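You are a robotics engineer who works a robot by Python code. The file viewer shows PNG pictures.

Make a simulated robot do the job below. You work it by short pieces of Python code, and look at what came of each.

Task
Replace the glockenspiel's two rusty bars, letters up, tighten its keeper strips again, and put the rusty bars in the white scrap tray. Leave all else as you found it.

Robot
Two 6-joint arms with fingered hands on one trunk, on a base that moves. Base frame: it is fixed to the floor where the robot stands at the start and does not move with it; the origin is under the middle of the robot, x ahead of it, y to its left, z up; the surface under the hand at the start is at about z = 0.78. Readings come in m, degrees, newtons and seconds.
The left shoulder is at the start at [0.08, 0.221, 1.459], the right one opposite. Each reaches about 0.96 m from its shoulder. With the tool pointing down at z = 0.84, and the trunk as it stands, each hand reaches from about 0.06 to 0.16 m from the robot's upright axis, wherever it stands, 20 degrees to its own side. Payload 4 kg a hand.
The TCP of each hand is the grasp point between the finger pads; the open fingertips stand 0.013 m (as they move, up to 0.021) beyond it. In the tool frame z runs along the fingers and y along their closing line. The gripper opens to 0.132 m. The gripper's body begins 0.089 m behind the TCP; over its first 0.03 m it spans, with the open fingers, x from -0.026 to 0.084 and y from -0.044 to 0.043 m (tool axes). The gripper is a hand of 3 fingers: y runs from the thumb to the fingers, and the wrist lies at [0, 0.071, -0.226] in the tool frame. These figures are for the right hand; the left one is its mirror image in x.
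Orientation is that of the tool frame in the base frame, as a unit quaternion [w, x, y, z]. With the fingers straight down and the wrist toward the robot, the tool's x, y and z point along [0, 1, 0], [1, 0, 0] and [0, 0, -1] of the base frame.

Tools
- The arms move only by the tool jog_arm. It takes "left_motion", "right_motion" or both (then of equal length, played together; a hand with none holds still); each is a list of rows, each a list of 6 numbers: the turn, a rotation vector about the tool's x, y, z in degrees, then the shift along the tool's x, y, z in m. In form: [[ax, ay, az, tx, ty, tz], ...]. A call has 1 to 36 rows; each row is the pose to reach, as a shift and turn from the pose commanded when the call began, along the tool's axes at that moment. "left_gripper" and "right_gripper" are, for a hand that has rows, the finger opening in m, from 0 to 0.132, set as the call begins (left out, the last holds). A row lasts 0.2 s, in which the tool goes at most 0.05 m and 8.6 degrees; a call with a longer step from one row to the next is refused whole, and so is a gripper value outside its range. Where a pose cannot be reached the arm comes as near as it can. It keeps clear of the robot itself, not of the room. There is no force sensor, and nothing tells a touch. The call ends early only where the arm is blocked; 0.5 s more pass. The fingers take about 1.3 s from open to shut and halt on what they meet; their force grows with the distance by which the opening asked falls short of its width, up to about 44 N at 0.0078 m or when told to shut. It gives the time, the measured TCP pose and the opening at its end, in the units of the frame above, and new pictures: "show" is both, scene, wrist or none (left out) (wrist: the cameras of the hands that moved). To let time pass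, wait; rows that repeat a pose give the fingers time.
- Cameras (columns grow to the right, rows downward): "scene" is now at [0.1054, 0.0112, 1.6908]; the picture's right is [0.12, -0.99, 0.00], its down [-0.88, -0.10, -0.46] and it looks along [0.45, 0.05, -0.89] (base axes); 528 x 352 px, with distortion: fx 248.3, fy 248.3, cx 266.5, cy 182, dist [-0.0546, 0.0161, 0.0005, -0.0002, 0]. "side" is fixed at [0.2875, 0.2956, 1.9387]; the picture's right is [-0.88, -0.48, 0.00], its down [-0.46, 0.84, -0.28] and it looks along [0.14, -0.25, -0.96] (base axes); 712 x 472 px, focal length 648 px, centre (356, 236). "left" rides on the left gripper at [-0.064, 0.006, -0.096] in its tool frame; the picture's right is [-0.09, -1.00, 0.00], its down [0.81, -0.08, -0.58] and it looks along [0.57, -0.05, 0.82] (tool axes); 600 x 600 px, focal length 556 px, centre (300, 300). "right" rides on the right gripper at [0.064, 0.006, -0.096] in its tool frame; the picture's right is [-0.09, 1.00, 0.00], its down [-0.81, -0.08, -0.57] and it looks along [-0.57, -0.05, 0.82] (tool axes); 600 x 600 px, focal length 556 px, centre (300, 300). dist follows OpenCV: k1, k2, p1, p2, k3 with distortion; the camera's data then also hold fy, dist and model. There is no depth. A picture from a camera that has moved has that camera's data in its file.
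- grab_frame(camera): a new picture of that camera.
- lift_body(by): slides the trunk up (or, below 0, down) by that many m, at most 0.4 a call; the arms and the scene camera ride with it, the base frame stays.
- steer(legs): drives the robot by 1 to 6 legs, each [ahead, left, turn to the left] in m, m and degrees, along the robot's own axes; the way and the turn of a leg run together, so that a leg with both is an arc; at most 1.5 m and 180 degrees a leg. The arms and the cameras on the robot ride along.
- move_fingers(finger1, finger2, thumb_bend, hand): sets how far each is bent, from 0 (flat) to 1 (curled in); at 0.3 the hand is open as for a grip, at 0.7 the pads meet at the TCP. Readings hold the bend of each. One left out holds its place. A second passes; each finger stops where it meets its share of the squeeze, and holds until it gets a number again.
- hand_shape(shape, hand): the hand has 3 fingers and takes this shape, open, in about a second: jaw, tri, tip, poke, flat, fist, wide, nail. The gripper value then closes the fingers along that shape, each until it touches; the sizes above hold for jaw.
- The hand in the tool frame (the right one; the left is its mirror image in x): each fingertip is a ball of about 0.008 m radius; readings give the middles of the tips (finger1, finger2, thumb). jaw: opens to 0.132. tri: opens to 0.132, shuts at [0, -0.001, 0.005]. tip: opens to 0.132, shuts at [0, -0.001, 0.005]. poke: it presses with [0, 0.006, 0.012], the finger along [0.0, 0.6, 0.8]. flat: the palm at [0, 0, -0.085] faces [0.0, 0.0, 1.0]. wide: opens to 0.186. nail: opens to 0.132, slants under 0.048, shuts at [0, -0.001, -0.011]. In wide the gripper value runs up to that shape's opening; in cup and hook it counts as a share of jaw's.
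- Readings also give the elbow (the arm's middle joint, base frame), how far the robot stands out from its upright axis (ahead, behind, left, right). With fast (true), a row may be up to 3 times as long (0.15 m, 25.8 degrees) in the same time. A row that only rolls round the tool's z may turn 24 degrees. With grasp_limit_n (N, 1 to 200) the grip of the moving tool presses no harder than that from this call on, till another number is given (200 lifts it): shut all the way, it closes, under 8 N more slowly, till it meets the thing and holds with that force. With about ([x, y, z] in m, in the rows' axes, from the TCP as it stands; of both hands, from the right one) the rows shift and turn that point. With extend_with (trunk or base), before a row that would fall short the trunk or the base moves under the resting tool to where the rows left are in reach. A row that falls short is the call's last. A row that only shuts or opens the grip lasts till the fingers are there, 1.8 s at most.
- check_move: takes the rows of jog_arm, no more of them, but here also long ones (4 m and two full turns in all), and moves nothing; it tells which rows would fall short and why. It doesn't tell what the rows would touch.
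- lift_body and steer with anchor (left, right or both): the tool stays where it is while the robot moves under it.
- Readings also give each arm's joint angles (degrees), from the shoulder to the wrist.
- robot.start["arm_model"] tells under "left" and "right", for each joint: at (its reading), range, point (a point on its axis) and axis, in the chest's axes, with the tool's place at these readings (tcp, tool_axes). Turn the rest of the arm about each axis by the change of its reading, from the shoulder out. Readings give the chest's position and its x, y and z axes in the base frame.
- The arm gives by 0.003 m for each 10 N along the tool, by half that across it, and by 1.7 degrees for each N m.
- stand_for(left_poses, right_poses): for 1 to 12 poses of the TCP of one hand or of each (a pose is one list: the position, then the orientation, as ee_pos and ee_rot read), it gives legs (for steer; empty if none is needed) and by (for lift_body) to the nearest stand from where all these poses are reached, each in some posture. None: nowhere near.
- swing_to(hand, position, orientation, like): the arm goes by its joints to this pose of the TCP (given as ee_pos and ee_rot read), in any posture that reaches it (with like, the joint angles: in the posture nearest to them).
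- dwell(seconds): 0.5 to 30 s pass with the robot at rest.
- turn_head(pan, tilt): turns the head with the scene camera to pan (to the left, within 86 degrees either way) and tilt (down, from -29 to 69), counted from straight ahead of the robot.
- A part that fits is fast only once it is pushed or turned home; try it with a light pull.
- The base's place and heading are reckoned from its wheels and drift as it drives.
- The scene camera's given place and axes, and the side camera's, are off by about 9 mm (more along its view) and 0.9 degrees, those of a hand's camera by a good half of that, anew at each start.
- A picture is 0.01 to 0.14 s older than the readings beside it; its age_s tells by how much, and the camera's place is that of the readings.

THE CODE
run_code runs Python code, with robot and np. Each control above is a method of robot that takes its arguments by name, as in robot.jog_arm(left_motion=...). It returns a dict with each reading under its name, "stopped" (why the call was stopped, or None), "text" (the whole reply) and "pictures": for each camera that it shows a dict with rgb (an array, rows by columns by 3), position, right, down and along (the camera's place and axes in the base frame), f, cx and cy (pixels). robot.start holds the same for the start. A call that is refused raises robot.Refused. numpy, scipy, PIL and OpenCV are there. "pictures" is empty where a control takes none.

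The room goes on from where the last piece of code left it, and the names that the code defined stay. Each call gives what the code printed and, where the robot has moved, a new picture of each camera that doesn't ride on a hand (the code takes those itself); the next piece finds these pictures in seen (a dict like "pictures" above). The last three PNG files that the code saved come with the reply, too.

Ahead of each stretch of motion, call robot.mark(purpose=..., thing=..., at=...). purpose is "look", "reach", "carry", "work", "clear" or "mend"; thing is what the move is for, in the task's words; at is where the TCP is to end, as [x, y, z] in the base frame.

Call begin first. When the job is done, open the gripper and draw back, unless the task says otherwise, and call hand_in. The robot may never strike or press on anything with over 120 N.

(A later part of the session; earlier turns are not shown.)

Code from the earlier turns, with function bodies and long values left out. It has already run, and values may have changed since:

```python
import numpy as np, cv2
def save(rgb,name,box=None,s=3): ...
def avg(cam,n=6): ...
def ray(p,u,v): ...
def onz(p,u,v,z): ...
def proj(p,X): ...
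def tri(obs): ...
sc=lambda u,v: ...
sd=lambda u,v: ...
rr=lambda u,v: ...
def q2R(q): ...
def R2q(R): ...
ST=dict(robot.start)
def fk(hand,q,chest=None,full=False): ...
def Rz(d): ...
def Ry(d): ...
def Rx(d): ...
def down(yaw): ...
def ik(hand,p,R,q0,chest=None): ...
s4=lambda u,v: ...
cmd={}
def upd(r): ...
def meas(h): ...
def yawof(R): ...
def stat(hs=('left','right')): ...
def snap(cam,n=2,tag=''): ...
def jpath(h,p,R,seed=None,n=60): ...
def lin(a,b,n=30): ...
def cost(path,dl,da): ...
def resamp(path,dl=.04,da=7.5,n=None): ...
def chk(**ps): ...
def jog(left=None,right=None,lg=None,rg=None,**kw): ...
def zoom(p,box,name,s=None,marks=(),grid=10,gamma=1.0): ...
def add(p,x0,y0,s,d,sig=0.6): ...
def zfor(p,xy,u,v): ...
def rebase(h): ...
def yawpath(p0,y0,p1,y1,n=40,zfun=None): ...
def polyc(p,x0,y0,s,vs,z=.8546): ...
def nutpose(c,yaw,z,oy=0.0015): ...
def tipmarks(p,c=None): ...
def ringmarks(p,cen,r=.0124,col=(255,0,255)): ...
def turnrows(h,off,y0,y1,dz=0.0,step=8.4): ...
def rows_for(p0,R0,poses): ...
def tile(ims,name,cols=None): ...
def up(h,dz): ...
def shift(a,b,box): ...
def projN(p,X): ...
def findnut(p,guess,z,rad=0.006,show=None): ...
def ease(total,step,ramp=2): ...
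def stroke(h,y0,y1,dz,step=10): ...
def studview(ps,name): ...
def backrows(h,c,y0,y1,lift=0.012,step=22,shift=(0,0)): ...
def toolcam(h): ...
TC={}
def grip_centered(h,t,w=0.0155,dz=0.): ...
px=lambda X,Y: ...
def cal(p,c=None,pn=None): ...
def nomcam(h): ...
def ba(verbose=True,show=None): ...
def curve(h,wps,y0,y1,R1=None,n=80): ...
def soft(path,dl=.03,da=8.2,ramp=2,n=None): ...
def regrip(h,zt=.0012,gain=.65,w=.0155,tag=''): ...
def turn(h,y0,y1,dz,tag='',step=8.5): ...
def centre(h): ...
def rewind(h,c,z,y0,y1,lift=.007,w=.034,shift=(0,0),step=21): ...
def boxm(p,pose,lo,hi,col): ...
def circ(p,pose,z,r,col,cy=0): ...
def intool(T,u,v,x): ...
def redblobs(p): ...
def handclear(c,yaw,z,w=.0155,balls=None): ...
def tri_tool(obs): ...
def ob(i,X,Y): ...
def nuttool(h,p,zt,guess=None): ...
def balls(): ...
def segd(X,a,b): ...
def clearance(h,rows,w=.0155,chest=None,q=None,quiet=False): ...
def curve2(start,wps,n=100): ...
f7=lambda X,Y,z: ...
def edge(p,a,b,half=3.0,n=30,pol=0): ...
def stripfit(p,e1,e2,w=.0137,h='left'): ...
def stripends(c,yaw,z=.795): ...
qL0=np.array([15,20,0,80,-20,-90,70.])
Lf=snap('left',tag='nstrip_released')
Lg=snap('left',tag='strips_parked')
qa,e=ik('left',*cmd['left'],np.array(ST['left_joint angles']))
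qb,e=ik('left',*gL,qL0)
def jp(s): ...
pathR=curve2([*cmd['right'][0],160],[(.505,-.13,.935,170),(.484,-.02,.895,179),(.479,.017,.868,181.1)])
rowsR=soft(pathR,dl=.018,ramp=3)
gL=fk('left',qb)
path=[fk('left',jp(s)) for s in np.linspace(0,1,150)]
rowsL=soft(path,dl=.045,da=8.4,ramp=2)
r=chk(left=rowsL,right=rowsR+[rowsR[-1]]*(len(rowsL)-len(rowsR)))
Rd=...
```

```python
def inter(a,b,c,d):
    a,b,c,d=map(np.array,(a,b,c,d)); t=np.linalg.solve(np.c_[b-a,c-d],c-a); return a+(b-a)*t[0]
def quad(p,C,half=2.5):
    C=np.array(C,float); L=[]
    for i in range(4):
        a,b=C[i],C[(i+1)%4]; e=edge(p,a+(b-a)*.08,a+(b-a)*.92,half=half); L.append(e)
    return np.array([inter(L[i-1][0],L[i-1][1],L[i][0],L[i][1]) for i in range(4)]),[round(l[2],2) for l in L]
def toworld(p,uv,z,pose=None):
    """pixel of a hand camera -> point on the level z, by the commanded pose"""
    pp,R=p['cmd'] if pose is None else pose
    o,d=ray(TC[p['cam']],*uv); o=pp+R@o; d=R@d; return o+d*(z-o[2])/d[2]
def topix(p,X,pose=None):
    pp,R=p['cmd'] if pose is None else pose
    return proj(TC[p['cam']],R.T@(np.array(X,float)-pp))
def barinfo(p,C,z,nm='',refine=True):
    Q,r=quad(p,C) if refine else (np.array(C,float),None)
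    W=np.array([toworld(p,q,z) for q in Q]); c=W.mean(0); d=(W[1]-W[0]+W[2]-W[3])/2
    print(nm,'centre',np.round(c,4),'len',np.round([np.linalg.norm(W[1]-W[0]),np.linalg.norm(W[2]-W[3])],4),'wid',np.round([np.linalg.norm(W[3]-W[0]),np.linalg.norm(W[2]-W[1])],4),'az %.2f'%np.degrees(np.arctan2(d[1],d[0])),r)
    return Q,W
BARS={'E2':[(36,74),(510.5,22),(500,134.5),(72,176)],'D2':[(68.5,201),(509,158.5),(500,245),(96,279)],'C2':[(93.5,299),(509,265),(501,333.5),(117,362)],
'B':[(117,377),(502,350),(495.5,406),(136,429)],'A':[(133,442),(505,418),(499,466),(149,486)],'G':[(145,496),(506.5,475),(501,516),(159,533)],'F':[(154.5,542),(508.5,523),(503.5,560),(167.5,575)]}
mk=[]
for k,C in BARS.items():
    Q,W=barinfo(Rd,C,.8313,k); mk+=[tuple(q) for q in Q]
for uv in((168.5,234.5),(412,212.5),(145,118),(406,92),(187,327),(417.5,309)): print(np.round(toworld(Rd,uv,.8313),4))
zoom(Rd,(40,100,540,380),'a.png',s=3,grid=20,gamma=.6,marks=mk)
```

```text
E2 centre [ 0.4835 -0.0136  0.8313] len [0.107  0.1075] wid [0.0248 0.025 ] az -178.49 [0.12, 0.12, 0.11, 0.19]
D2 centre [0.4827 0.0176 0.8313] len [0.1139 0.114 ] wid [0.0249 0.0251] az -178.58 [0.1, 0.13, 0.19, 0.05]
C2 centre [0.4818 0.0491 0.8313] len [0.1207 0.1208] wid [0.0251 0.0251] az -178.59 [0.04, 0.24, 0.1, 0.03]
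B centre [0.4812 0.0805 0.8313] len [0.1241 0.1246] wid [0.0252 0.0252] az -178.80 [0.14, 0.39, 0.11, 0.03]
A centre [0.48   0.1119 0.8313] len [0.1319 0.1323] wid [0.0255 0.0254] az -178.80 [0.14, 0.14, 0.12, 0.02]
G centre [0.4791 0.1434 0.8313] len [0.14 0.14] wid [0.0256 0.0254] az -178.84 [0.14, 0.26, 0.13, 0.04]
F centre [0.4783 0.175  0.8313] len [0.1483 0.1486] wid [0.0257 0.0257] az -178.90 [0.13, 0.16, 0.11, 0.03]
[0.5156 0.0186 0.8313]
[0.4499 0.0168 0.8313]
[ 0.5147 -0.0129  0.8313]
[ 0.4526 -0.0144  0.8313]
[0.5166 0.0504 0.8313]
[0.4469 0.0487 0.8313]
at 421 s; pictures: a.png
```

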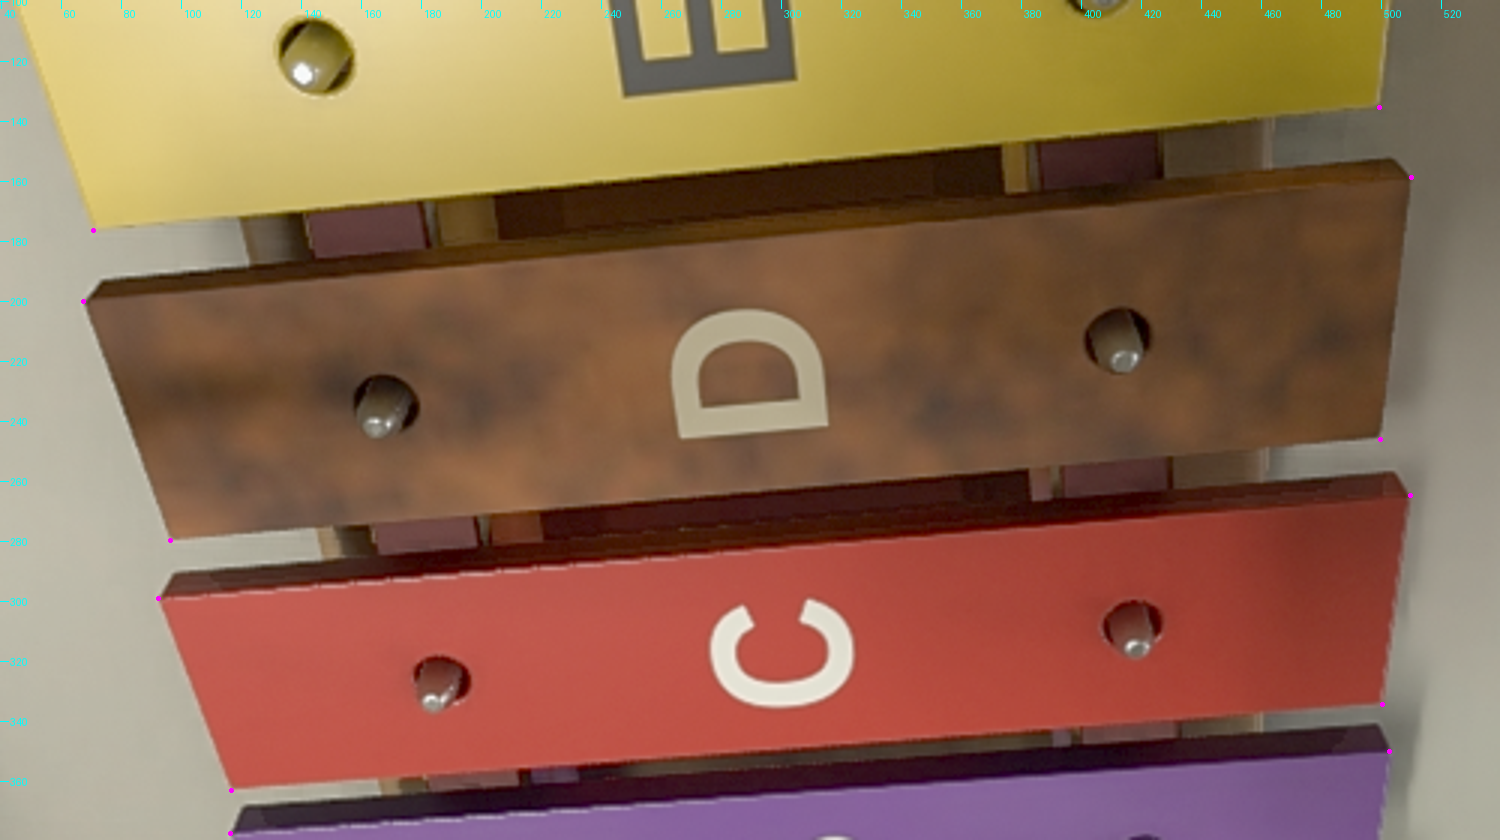

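```python
gD=np.array([.4827,.0162,.8385]); RD=down(181.4)
robot.mark(purpose='reach',thing='rusty D bar',at=gD.tolist())
p0=cmd['right'][0]
jog(right=[(p0+(gD-p0)*np.array([a,a,b]),RD) for a,b in((.5,.2),(.9,.5),(1,.78),(1,.94),(1,1))])
Rd1=snap('right',tag='rustD_down')
barinfo(Rd1,[topix(Rd1,toworld(Rd,q,.8313)) for q in BARS['C2']],.8313,'C2')
jog(right=[(gD,RD)]*4,rg=.108)
Rd2=snap('right',tag='rustD_shut'); stat(('right',)); print(ST['right_fingertips'])
tile([zoom(Rd1,(0,0,600,600),None,s=1,grid=50,gamma=.7),zoom(Rd2,(0,0,600,600),None,s=1,grid=50,gamma=.7)],'a.png')
```

```text
C2 centre [0.4816 0.0486 0.8313] len [0.1209 0.121 ] wid [0.0251 0.0251] az -178.75 [0.18, 0.16, 0.1, 0.03]
right p [0.484  0.0183 0.8437] yaw -178.7 z [-0.0042 -0.0015 -1.    ] w 0.1032 bend [0.4, 0.4, 0.39] q [-35.4, 5.8, 0.0, 105.8, -21.6, -77.8, -147.8]
    meas-cmd mm [1.3 2.1 5.2] deg [-0.1  0.2 -0.1]
t 424.6 chest [0.0025, 0.002, 1.35] base [0.0001, -0.0014, -0.0]
[[0.0119, 0.0568, 0.0061], [-0.0116, 0.0562, 0.006], [0.0003, -0.0596, 0.0057]]
at 425 s; pictures: scene, side, a.png
```

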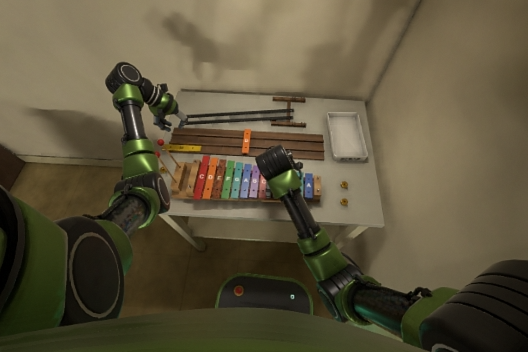

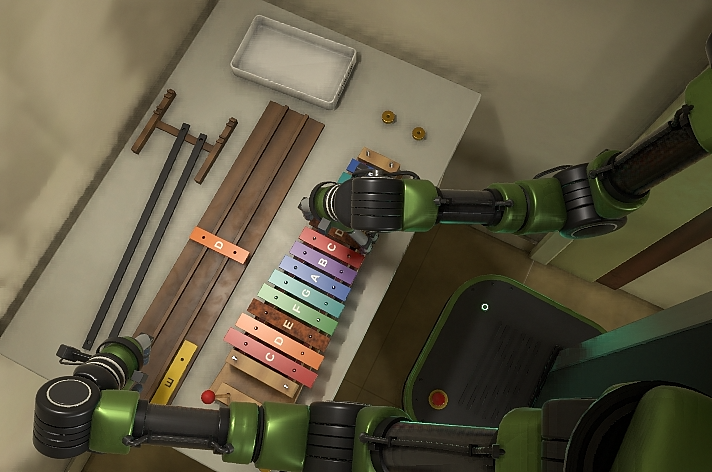

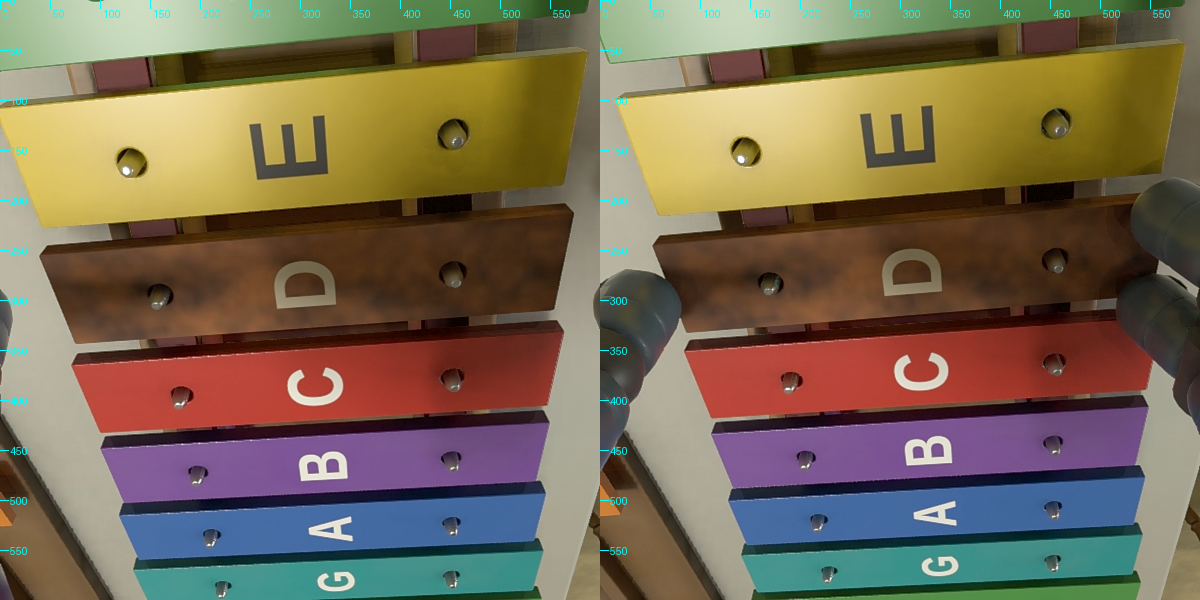

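```python
gD=np.array([.4826,.0156,.8332])
robot.mark(purpose='mend',thing='rusty D bar: grip deeper',at=gD.tolist())
p0=cmd['right'][0]
jog(right=[(p0,RD),(p0,RD),(p0+(gD-p0)*.5,RD),(gD,RD)],rg=.128)
Rd3=snap('right',tag='rustD_down2'); stat(('right',)); print(ST['right_fingertips'])
Q,W=barinfo(Rd3,[topix(Rd3,toworld(Rd,q,.8313)) for q in BARS['C2']],.8313,'C2')
Q,W=barinfo(Rd3,[topix(Rd3,toworld(Rd,q,.8313)) for q in BARS['D2']],.8313,'D2')
zoom(Rd3,(0,0,600,600),'a.png',s=2,grid=50,gamma=.7,marks=[tuple(q) for q in Q])
```

```text
right p [0.4811 0.0158 0.8331] yaw -178.7 z [ 0.0029 -0.0028 -1.    ] w 0.1268 bend [0.31, 0.31, 0.32] q [-35.6, 4.9, 0.0, 105.1, -22.0, -76.1, -147.0]
    meas-cmd mm [-1.5  0.2 -0.1] deg [-0.2 -0.2 -0.1]
t 426.8 chest [0.0028, 0.002, 1.35] base [0.0001, -0.0014, -0.0]
[[0.0121, 0.0717, 0.0048], [-0.0118, 0.0717, 0.0049], [0.0002, -0.0735, 0.0042]]
C2 centre [0.4819 0.0494 0.8313] len [0.1209 0.1211] wid [0.0253 0.0249] az -178.76 [0.15, 0.11, 0.09, 0.02]
D2 centre [0.4827 0.0178 0.8313] len [0.1142 0.1147] wid [0.0253 0.025 ] az -178.73 [0.15, 0.08, 0.06, 0.02]
at 427 s; pictures: scene, side, a.png
```

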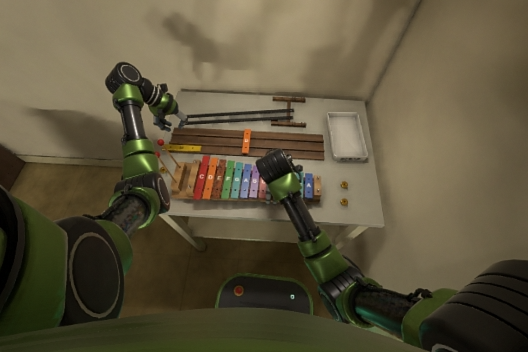

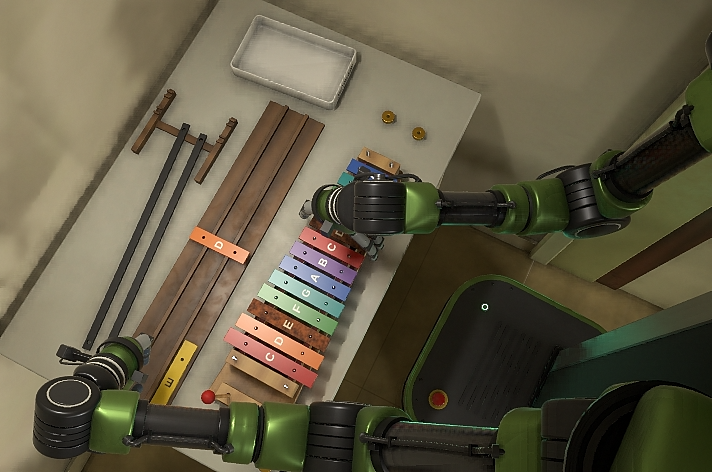

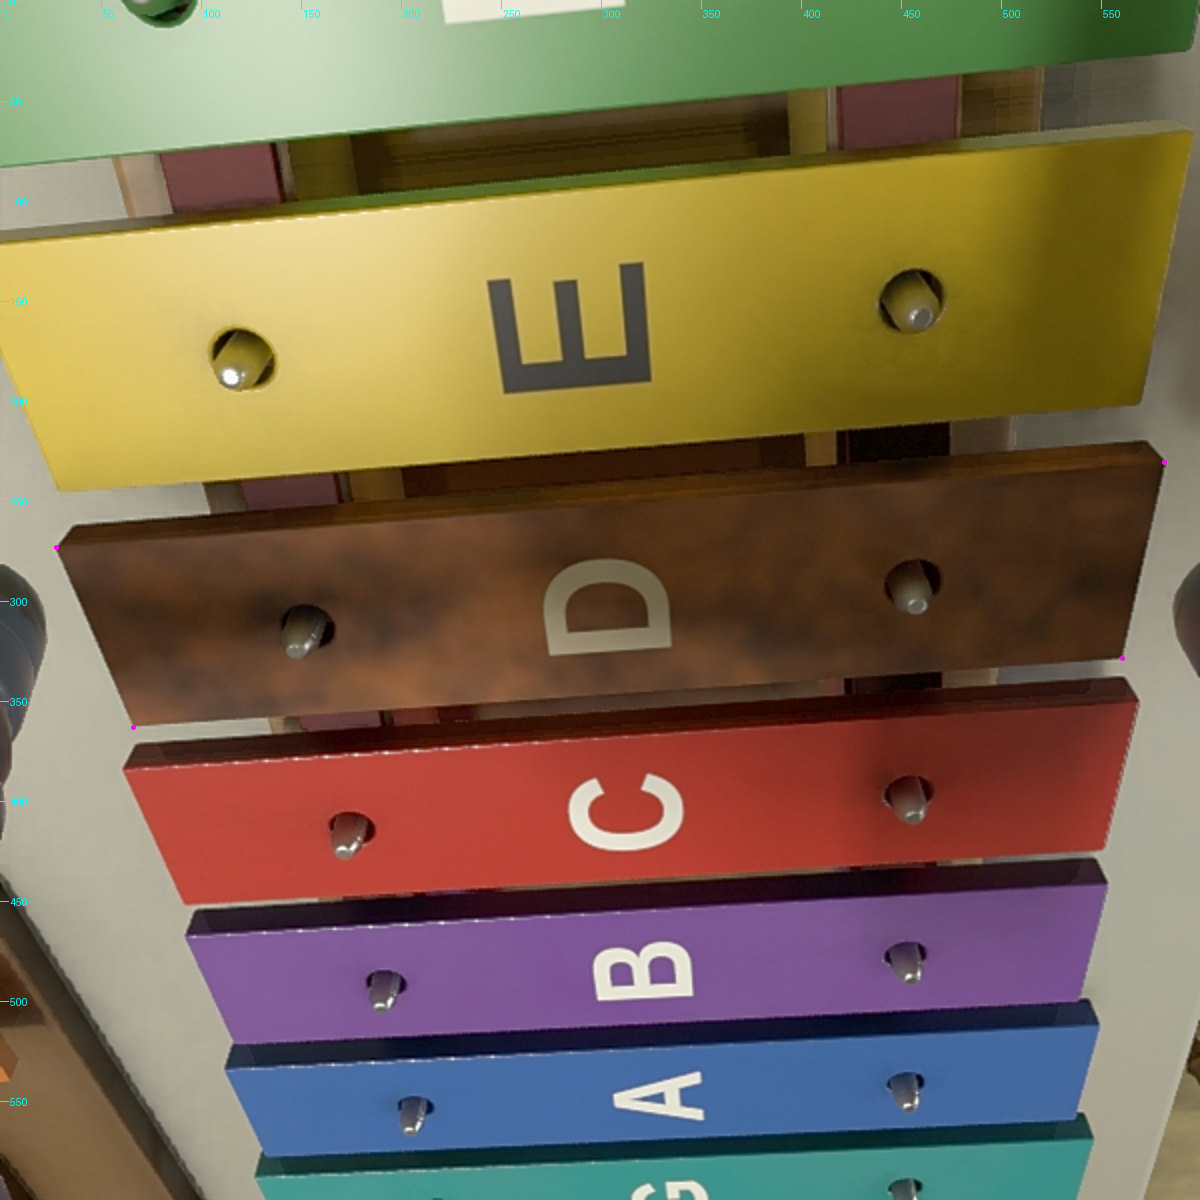

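```python
gD=np.array([.4820,.0166,.8336])
jog(right=[(gD,RD)]*4,rg=.107)
Rd4=snap('right',tag='rustD_shut2'); stat(('right',)); print(ST['right_fingertips'])
zoom(Rd4,(0,100,600,500),'a.png',s=2,grid=50,gamma=.7)
```

```text
right p [0.482  0.0176 0.8326] yaw -178.7 z [ 0.0014 -0.0014 -1.    ] w 0.1099 bend [0.37, 0.37, 0.37] q [-35.7, 5.0, 0.0, 105.1, -22.1, -76.3, -146.9]
    meas-cmd mm [ 0.  1. -1.] deg [-0.1 -0.1 -0.1]
t 428.1 chest [0.0029, 0.002, 1.35] base [0.0001, -0.0014, -0.0]
[[0.0123, 0.0624, 0.0059], [-0.0117, 0.0619, 0.005], [0.0001, -0.0627, 0.005]]
at 428 s; pictures: scene, side, a.png
```

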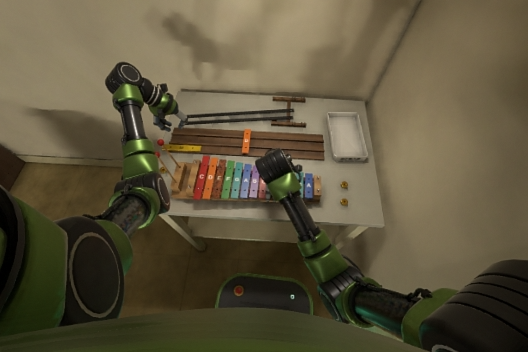

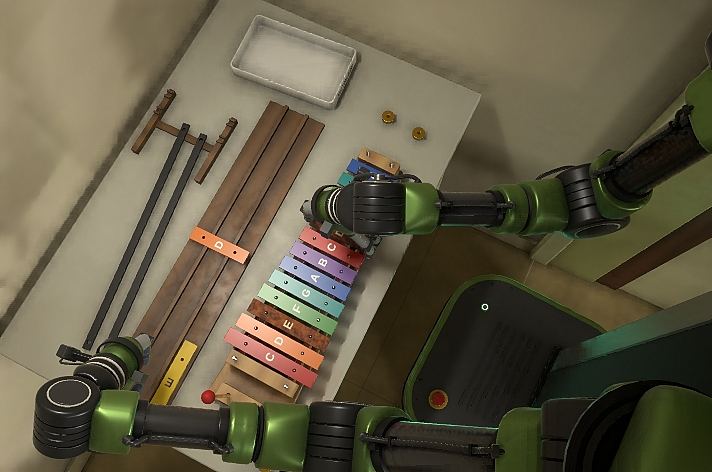

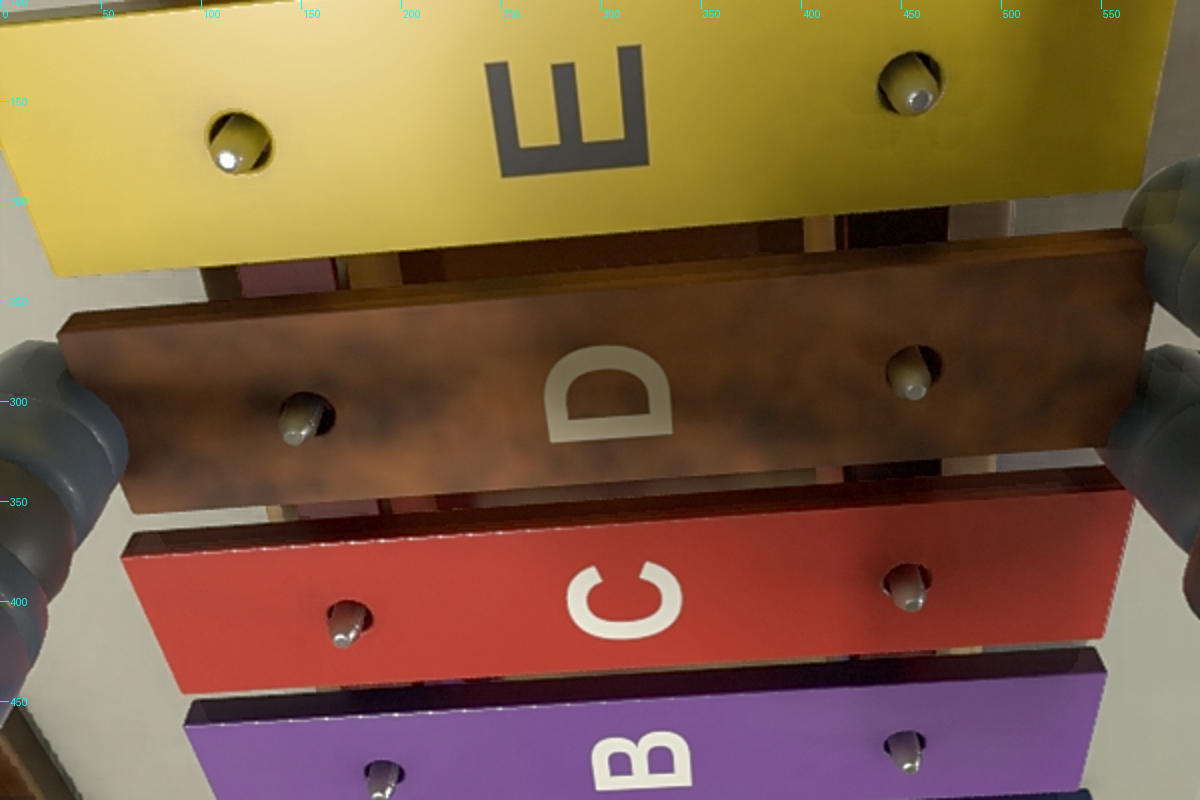

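```python
robot.mark(purpose='carry',thing='rusty D bar',at=[.677,-.10,.8045])
jog(right=[(gD+[0,0,d],RD) for d in(.002,.005,.009,.015,.023,.030,.034)])
Rd5=snap('right',tag='rustD_up'); stat(('right',)); print(ST['right_fingertips'])
zoom(Rd5,(0,0,600,600),'a.png',s=2,grid=50,gamma=.7)
```

```text
right p [0.4816 0.0166 0.8677] yaw -178.7 z [ 0.0014 -0.0014 -1.    ] w 0.1096 bend [0.37, 0.37, 0.37] q [-35.7, 6.4, 0.0, 109.3, -21.7, -81.5, -149.1]
    meas-cmd mm [-0.4  0.   0.1] deg [-0.1 -0.1 -0.1]
t 430.0 chest [0.0029, 0.002, 1.35] base [0.0001, -0.0014, -0.0]
[[0.0124, 0.0633, 0.0063], [-0.0117, 0.0619, 0.005], [-0.0001, -0.063, 0.0033]]
at 430 s; pictures: scene, side, a.png
```

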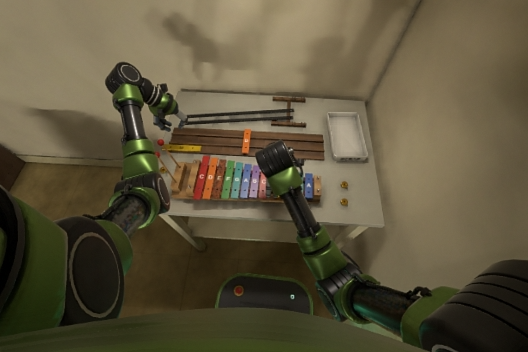

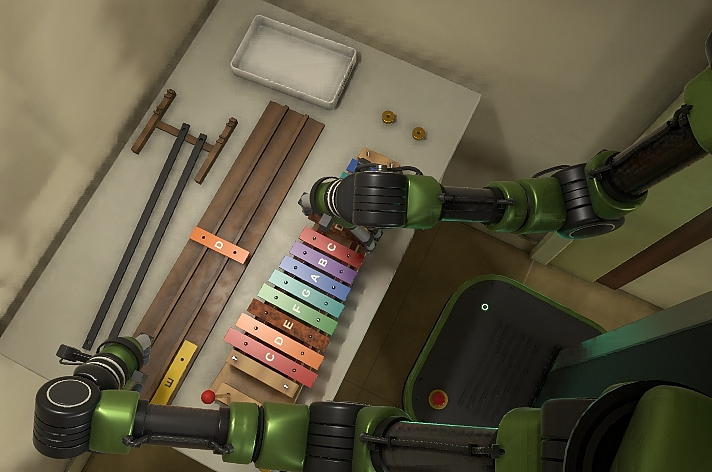

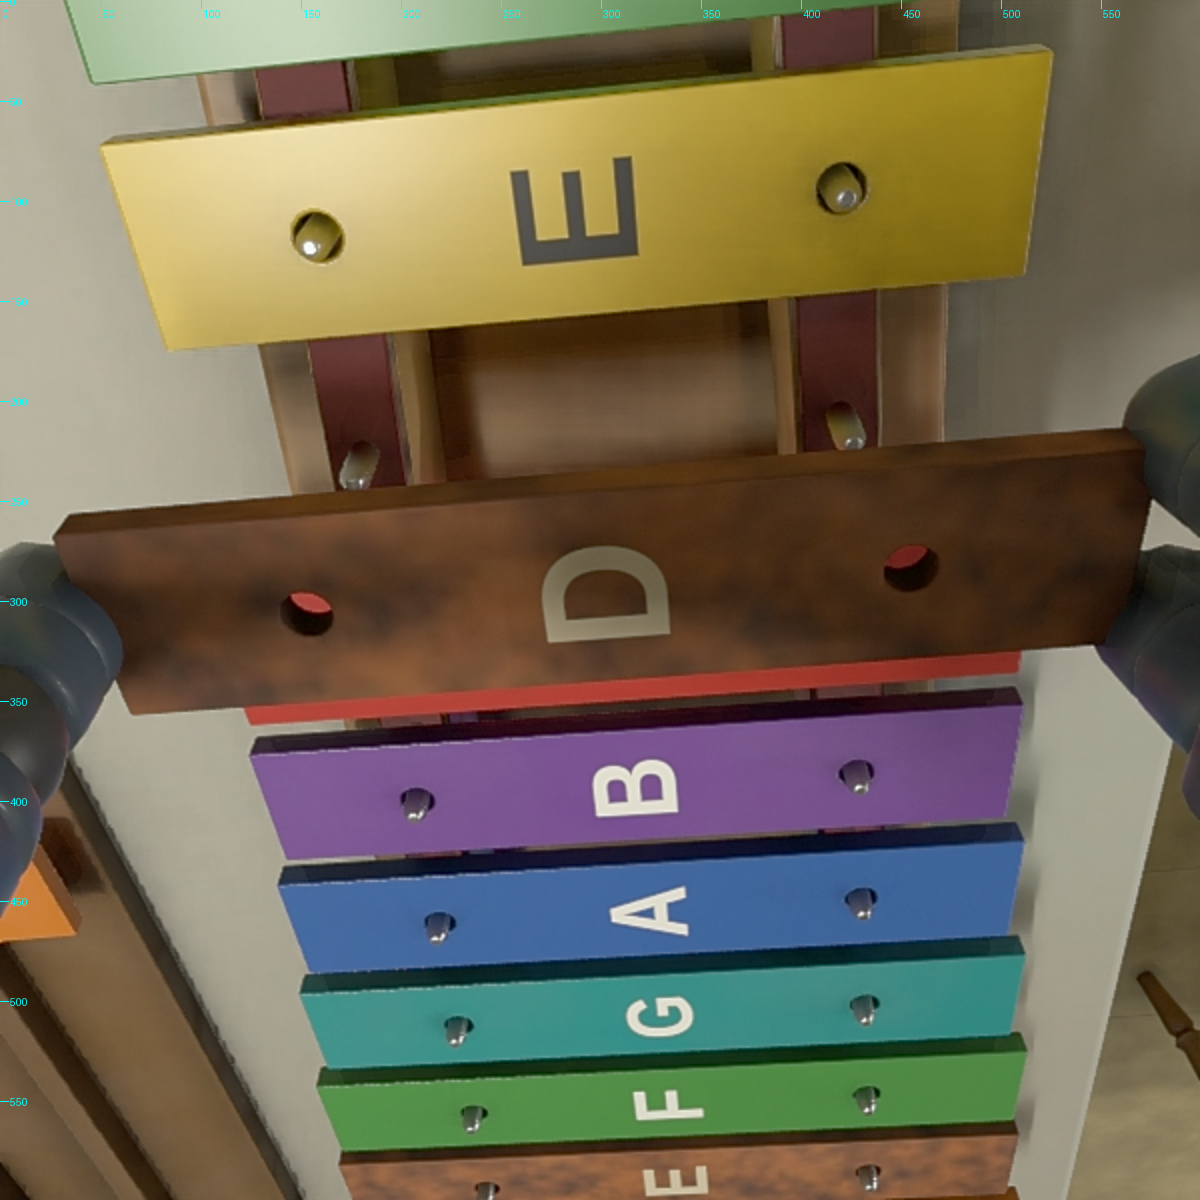

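```python
REST={'D':(np.array([.675,-.115,.8052]),177.)}
g,yw=REST['D']
path=curve2([*cmd['right'][0],181.4],[(.55,-.015,.868,180),(.63,-.08,.855,178),(.672,-.112,.828,177),(g[0],g[1],.816,yw)])
rows=soft(path,dl=.03,ramp=2)+[(g+[0,0,d],down(yw)) for d in(.006,.0025,0)]
r=chk(right=rows)
if 'every row' in r['text']:
    robot.mark(purpose='carry',thing='rusty D bar',at=g.tolist())
    jog(right=rows); Rd6=snap('right',tag='rustD_rest'); stat(('right',)); print(ST['right_fingertips'])
    zoom(Rd6,(0,0,600,600),'a.png',s=2,grid=50,gamma=.7)
```

```text
every row is in reach
right fingertips at the last pose, as now bent (base frame): [[0.612, -0.123, 0.799], [0.613, -0.099, 0.799], [0.738, -0.118, 0.801]]
right p [ 0.6757 -0.1155  0.8057] yaw 176.9 z [ 0.0028 -0.0001 -1.    ] w 0.1096 bend [0.37, 0.37, 0.37] q [-11.8, 24.2, 0.0, 73.8, -11.2, -59.2, -162.8]
    meas-cmd mm [ 0.7 -0.5  0.5] deg [-0.  -0.2 -0.1]
t 433.2 chest [0.004, 0.0009, 1.3486] base [0.0001, -0.0014, -0.0]
[[0.0124, 0.0633, 0.0063], [-0.0117, 0.0619, 0.005], [-0.0001, -0.063, 0.0033]]
at 433 s; pictures: scene, side, a.png
```

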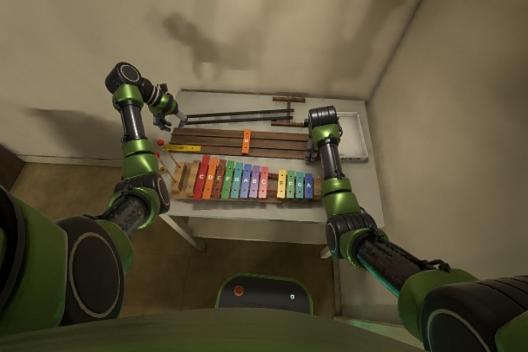

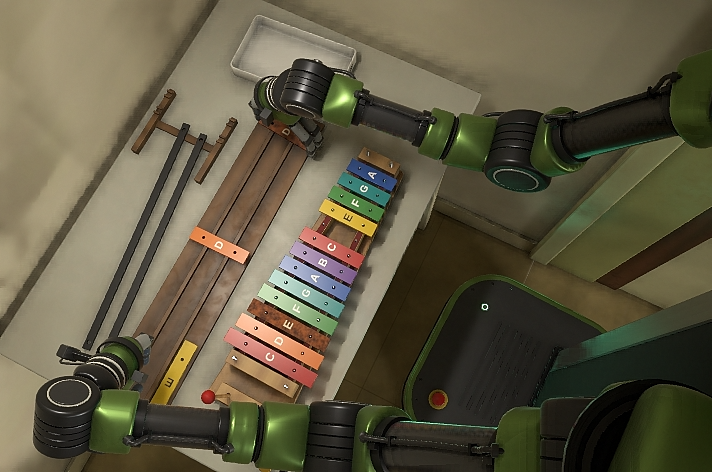

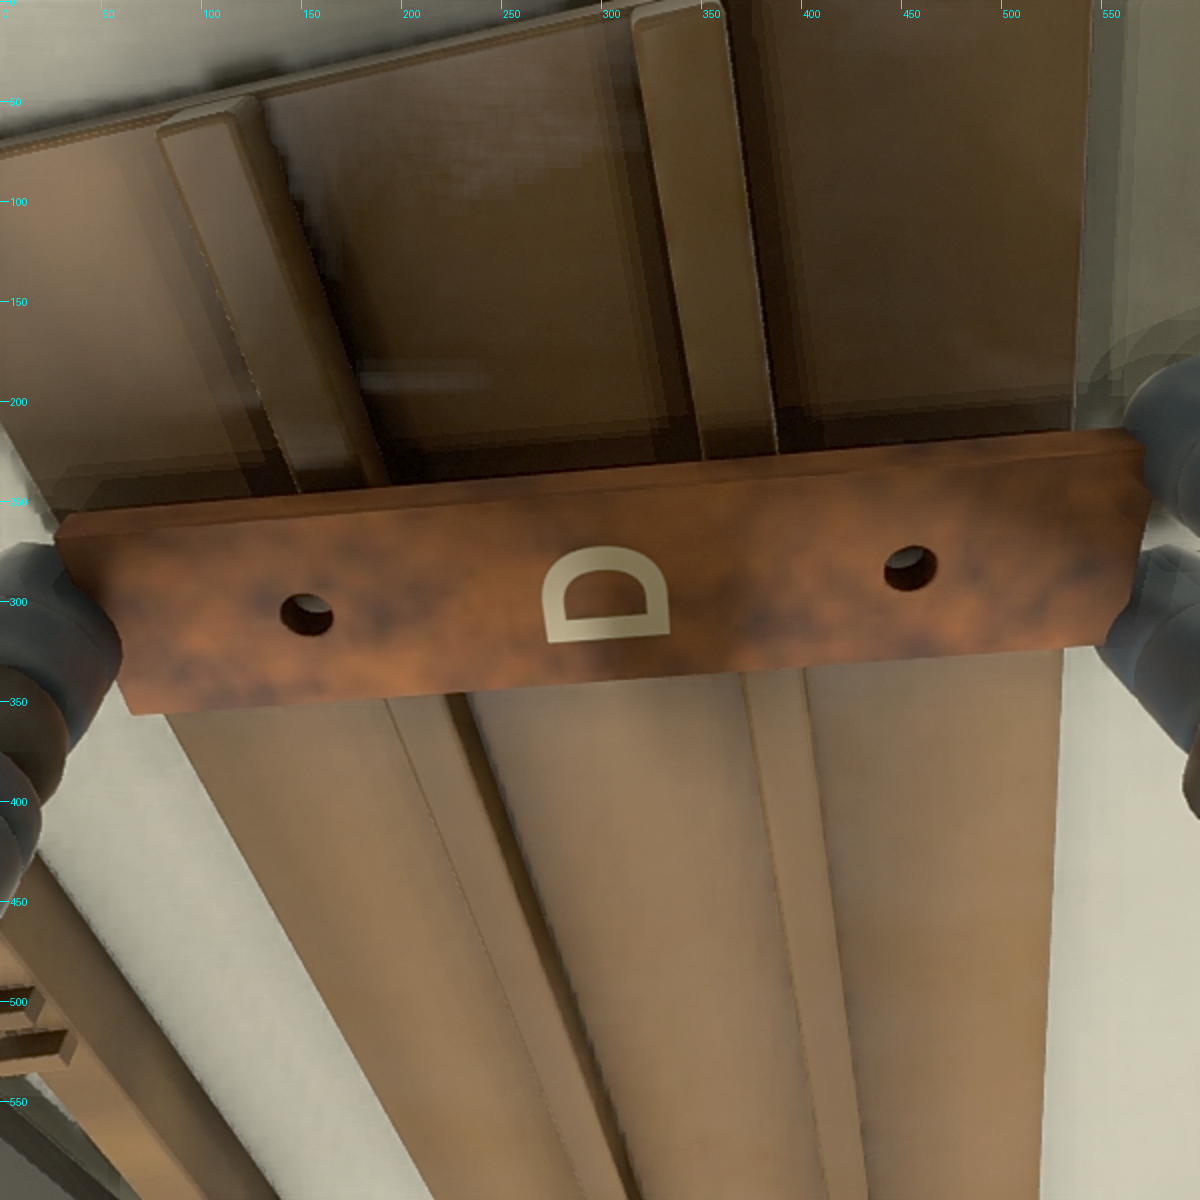

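```python
g,yw=REST['D']; g=g-[0,0,.001]; REST['D']=(g,yw)
robot.mark(purpose='clear',thing='rusty D bar',at=(g+[0,0,.03]).tolist())
jog(right=[(g,down(yw))])
jog(right=[(g,down(yw))]*2,rg=.13)
Rd7=snap('right',tag='rustD_released')
robot.mark(purpose='reach',thing='new D bar',at=[.669,.137,.805])
path=curve2([*g,yw],[(g[0],g[1]+.002,.826,yw),(.674,-.06,.842,178),(.671,.06,.842,181),(.669,.137,.835,182.5)])
rows=soft(path,dl=.03,ramp=2); r=chk(right=rows)
if 'every row' in r['text']:
    jog(right=rows); Rn=snap('right',tag='newD_hover'); stat(('right',))
    zoom(Rn,(0,0,600,600),'a.png',s=2,grid=50,gamma=.7)
    zoom(Rd7,(0,100,600,500),'b.png',s=1,grid=50,gamma=.7)
```

```text
every row is in reach
right fingertips at the last pose, as now bent (base frame): [[0.597, 0.122, 0.829], [0.596, 0.146, 0.829], [0.743, 0.14, 0.831]]
right p [0.6681 0.137  0.8349] yaw -177.7 z [ 0.0014  0.0014 -1.    ] w 0.13 bend [0.31, 0.31, 0.31] q [-34.5, 42.5, 0.0, 47.8, -24.1, -57.1, -140.6]
    meas-cmd mm [-0.9  0.  -0.1] deg [ 0.1 -0.1 -0.2]
t 438.2 chest [0.0051, 0.0025, 1.3491] base [0.0001, -0.0014, -0.0]
at 438 s; pictures: scene, side, a.png, b.png
```

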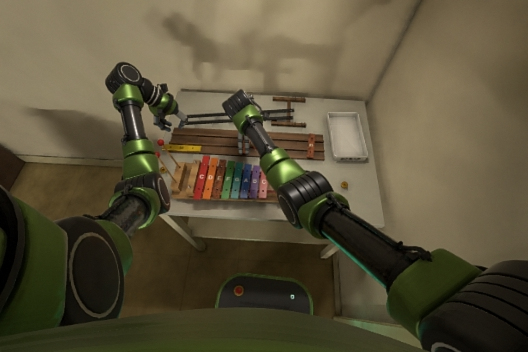

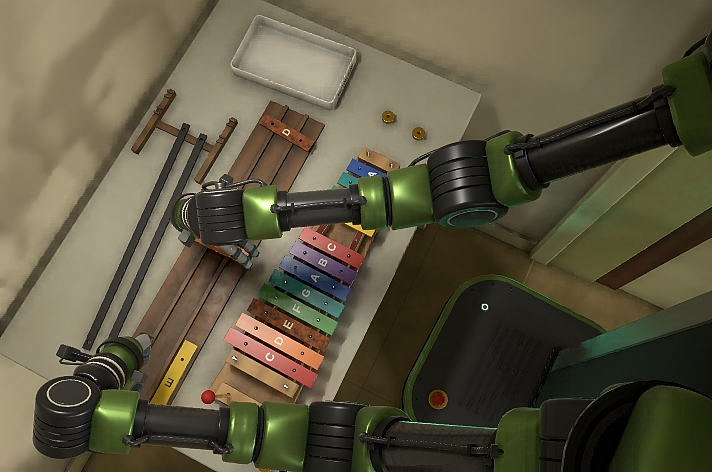

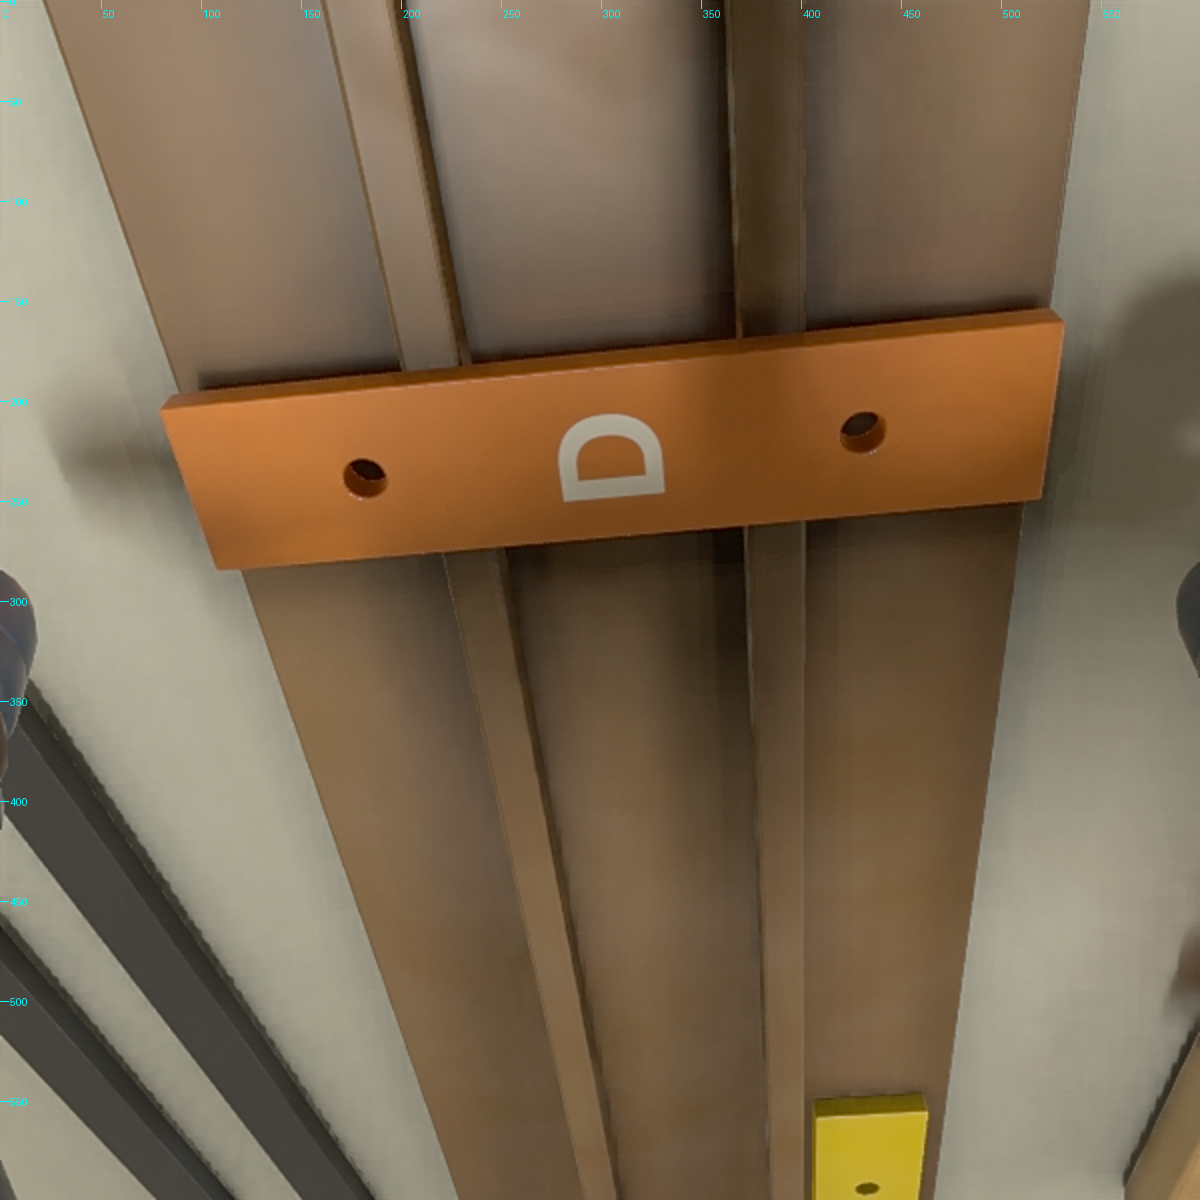

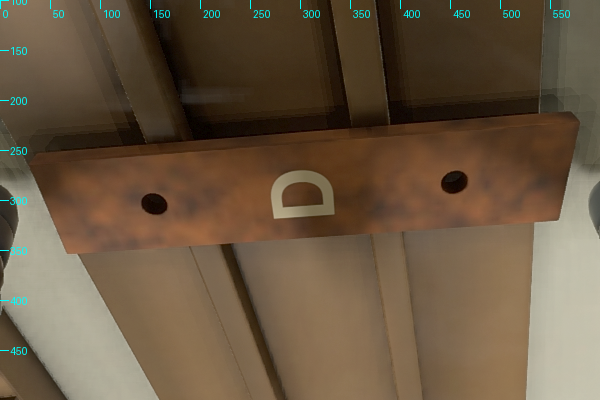

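```python
CN=[(80,204.5),(531.5,160.5),(520.5,249),(108.5,285)]
for z in(.800,.802,.804): Q,W=barinfo(Rn,CN,z,'newD %.3f'%z)
for z in(.800,.802): Q7,W7=barinfo(Rd7,[(29,263),(578,221),(558,318.5),(67,353.5)],z,'rustD rest %.3f'%z)
zoom(Rn,(60,120,560,320),'a.png',s=3,grid=20,gamma=.7,marks=[tuple(q) for q in Q])
```

```text
newD 0.800 centre [0.6684 0.1382 0.8   ] len [0.1155 0.1154] wid [0.0253 0.0254] az -176.90 [0.17, 0.1, 0.1, 0.15]
newD 0.802 centre [0.6683 0.1372 0.802 ] len [0.1137 0.1137] wid [0.0249 0.025 ] az -176.90 [0.17, 0.1, 0.1, 0.15]
newD 0.804 centre [0.6683 0.1361 0.804 ] len [0.112 0.112] wid [0.0245 0.0246] az -176.90 [0.17, 0.1, 0.1, 0.15]
rustD rest 0.800 centre [ 0.6753 -0.1137  0.8   ] len [0.1152 0.1154] wid [0.0252 0.0252] az 176.84 [0.16, 0.08, 0.07, 0.06]
rustD rest 0.802 centre [ 0.6752 -0.115   0.802 ] len [0.1129 0.1131] wid [0.0247 0.0247] az 176.84 [0.16, 0.08, 0.07, 0.06]
at 438 s; pictures: a.png
```

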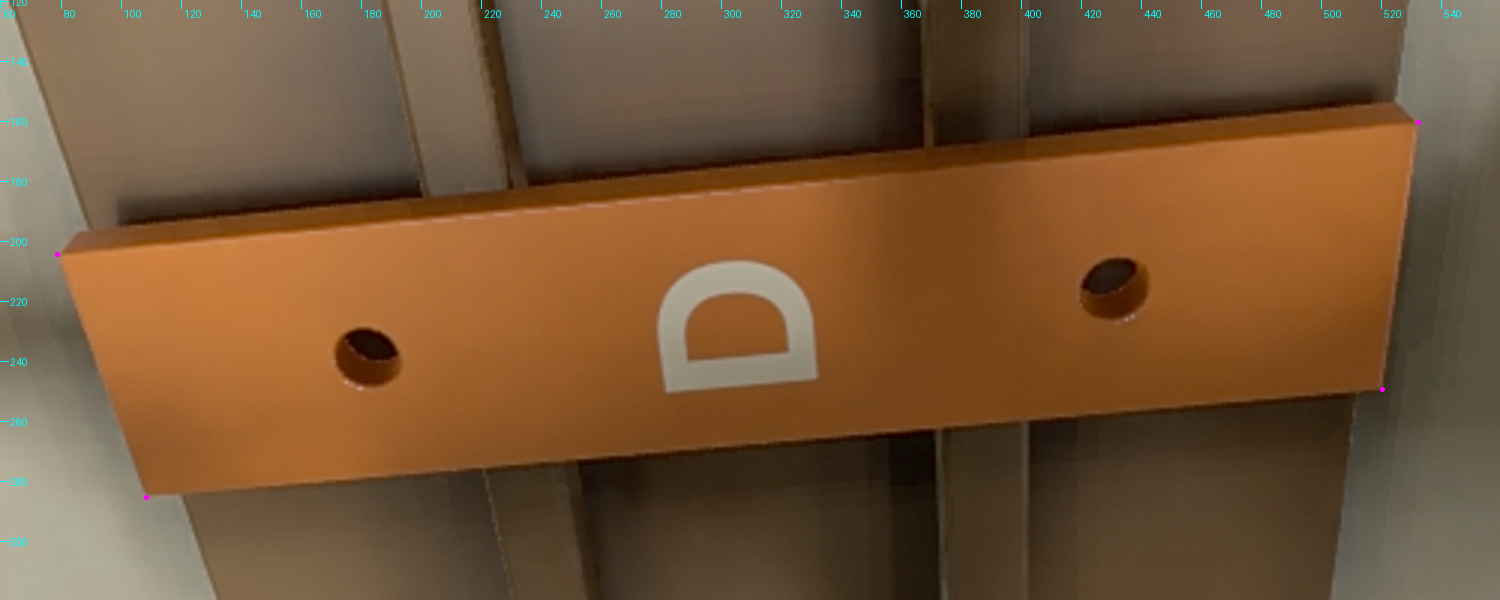

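```python
gN=np.array([.6677,.1363,.8038]); RN=down(183.1)
robot.mark(purpose='reach',thing='new D bar',at=gN.tolist())
p0=cmd['right'][0]
jog(right=[(p0+(gN-p0)*np.array([a,a,b]),RN) for a,b in((.5,.2),(.9,.5),(1,.78),(1,.94),(1,1))])
Rn1=snap('right',tag='newD_down')
Q,W=barinfo(Rn1,[topix(Rn1,toworld(Rn,q,.8016)) for q in CN],.8016,'newD')
c=W.mean(0); assert np.linalg.norm(c[:2]-[.6683,.1374])<.0015
jog(right=[(gN,RN)]*4,rg=.107)
Rn2=snap('right',tag='newD_shut'); stat(('right',)); print(ST['right_fingertips'])
zoom(Rn2,(0,100,600,500),'a.png',s=2,grid=50,gamma=.7)
```

```text
newD centre [0.6683 0.1378 0.8016] len [0.1142 0.1147] wid [0.025 0.025] az -176.90 [0.06, 0.16, 0.02, 0.11]
right p [0.6668 0.1363 0.8031] yaw -176.8 z [ 0.0001 -0.0028 -1.    ] w 0.1146 bend [0.36, 0.36, 0.37] q [-34.5, 43.4, 0.0, 41.0, -25.3, -51.4, -138.7]
    meas-cmd mm [-0.9  0.  -0.7] deg [-0.2 -0.   0.1]
t 441.5 chest [0.005, 0.0025, 1.3491] base [0.0001, -0.0014, -0.0]
[[0.0115, 0.0631, 0.0059], [-0.011, 0.063, 0.0067], [0.0004, -0.0608, 0.0046]]
at 442 s; pictures: scene, side, a.png
```

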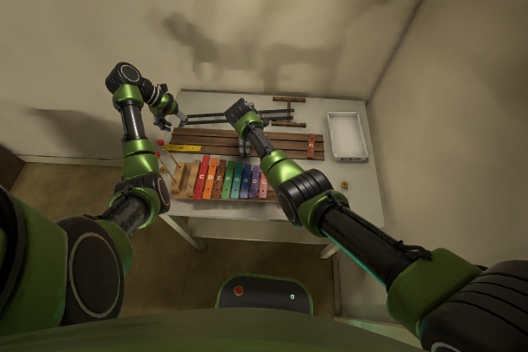

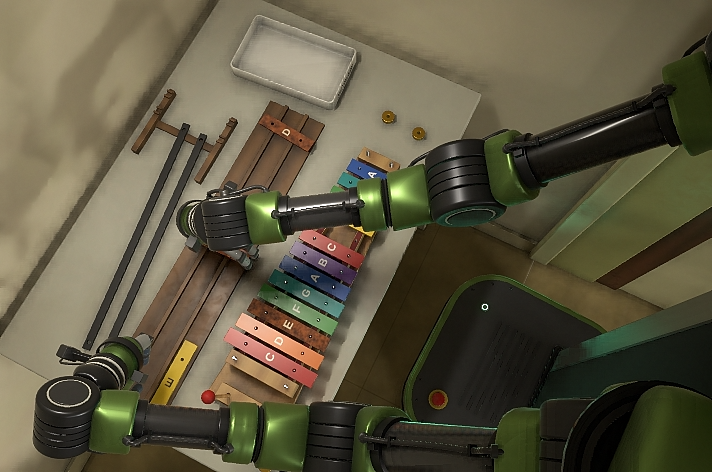

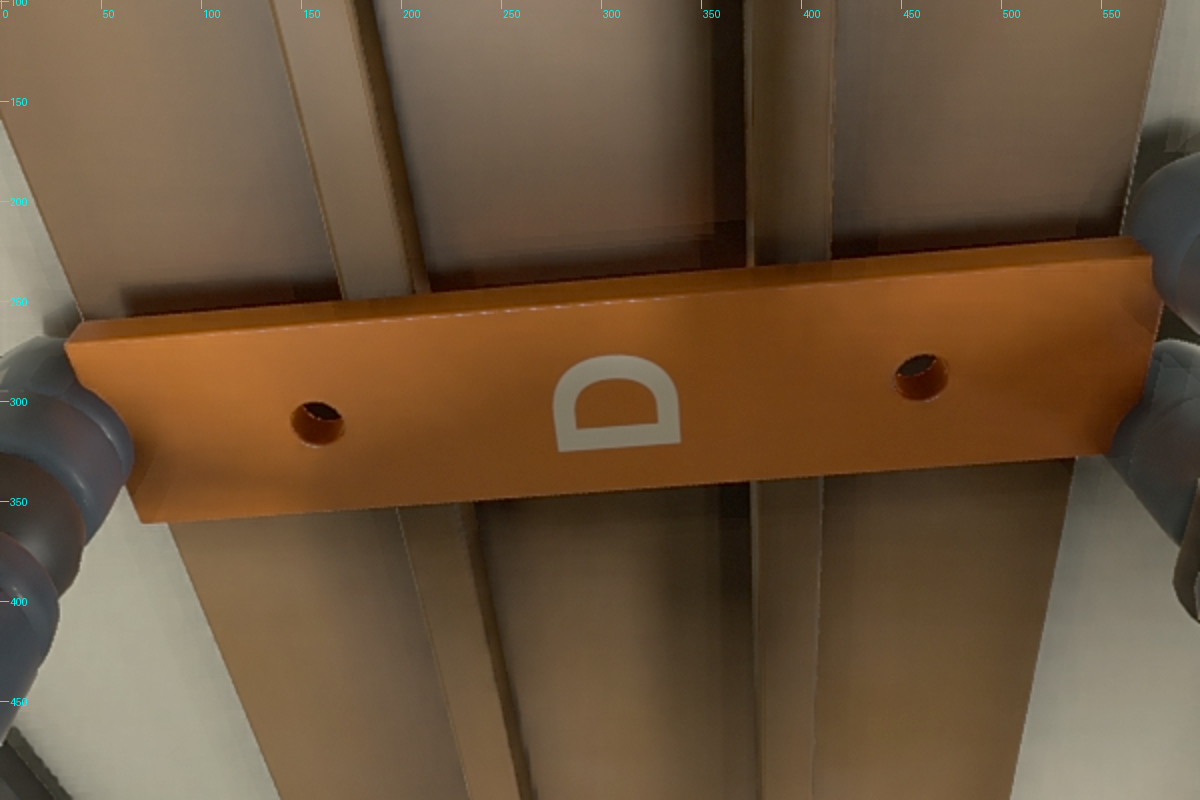

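```python
hD=gD+[.001,-.001,.034]
robot.mark(purpose='carry',thing='new D bar',at=(gD+[.001,-.001,0]).tolist())
path=curve2([*gN,183.1],[(gN[0],gN[1],.815,183.1),(.655,.128,.85,183),(.60,.09,.872,182.4),(.52,.036,.872,181.6),(*hD,181.4)])
rows=soft(path,dl=.028,ramp=3); r=chk(right=rows)
if 'every row' in r['text']:
    jog(right=rows); Rn3=snap('right',n=3,tag='newD_over'); stat(('right',)); print(ST['right_fingertips'])
    tile([zoom(p,(0,130,600,380),None,s=2,grid=50,gamma=.7) for p in(Rd5,Rn3)],'a.png',1)
```

```text
every row is in reach
right fingertips at the last pose, as now bent (base frame): [[0.42, 0.002, 0.862], [0.42, 0.026, 0.861], [0.544, 0.017, 0.863]]
right p [0.4842 0.0161 0.8675] yaw -178.7 z [-0.0043  0.0042 -1.    ] w 0.1141 bend [0.37, 0.37, 0.37] q [-35.2, 6.5, 0.0, 109.0, -21.1, -81.3, -149.3]
    meas-cmd mm [ 1.2  0.5 -0.1] deg [ 0.2  0.2 -0.1]
t 445.4 chest [0.0031, 0.002, 1.3483] base [0.0001, -0.0014, -0.0]
[[0.0115, 0.0631, 0.0059], [-0.011, 0.063, 0.0067], [0.0004, -0.0608, 0.0046]]
at 445 s; pictures: scene, side, a.png
```

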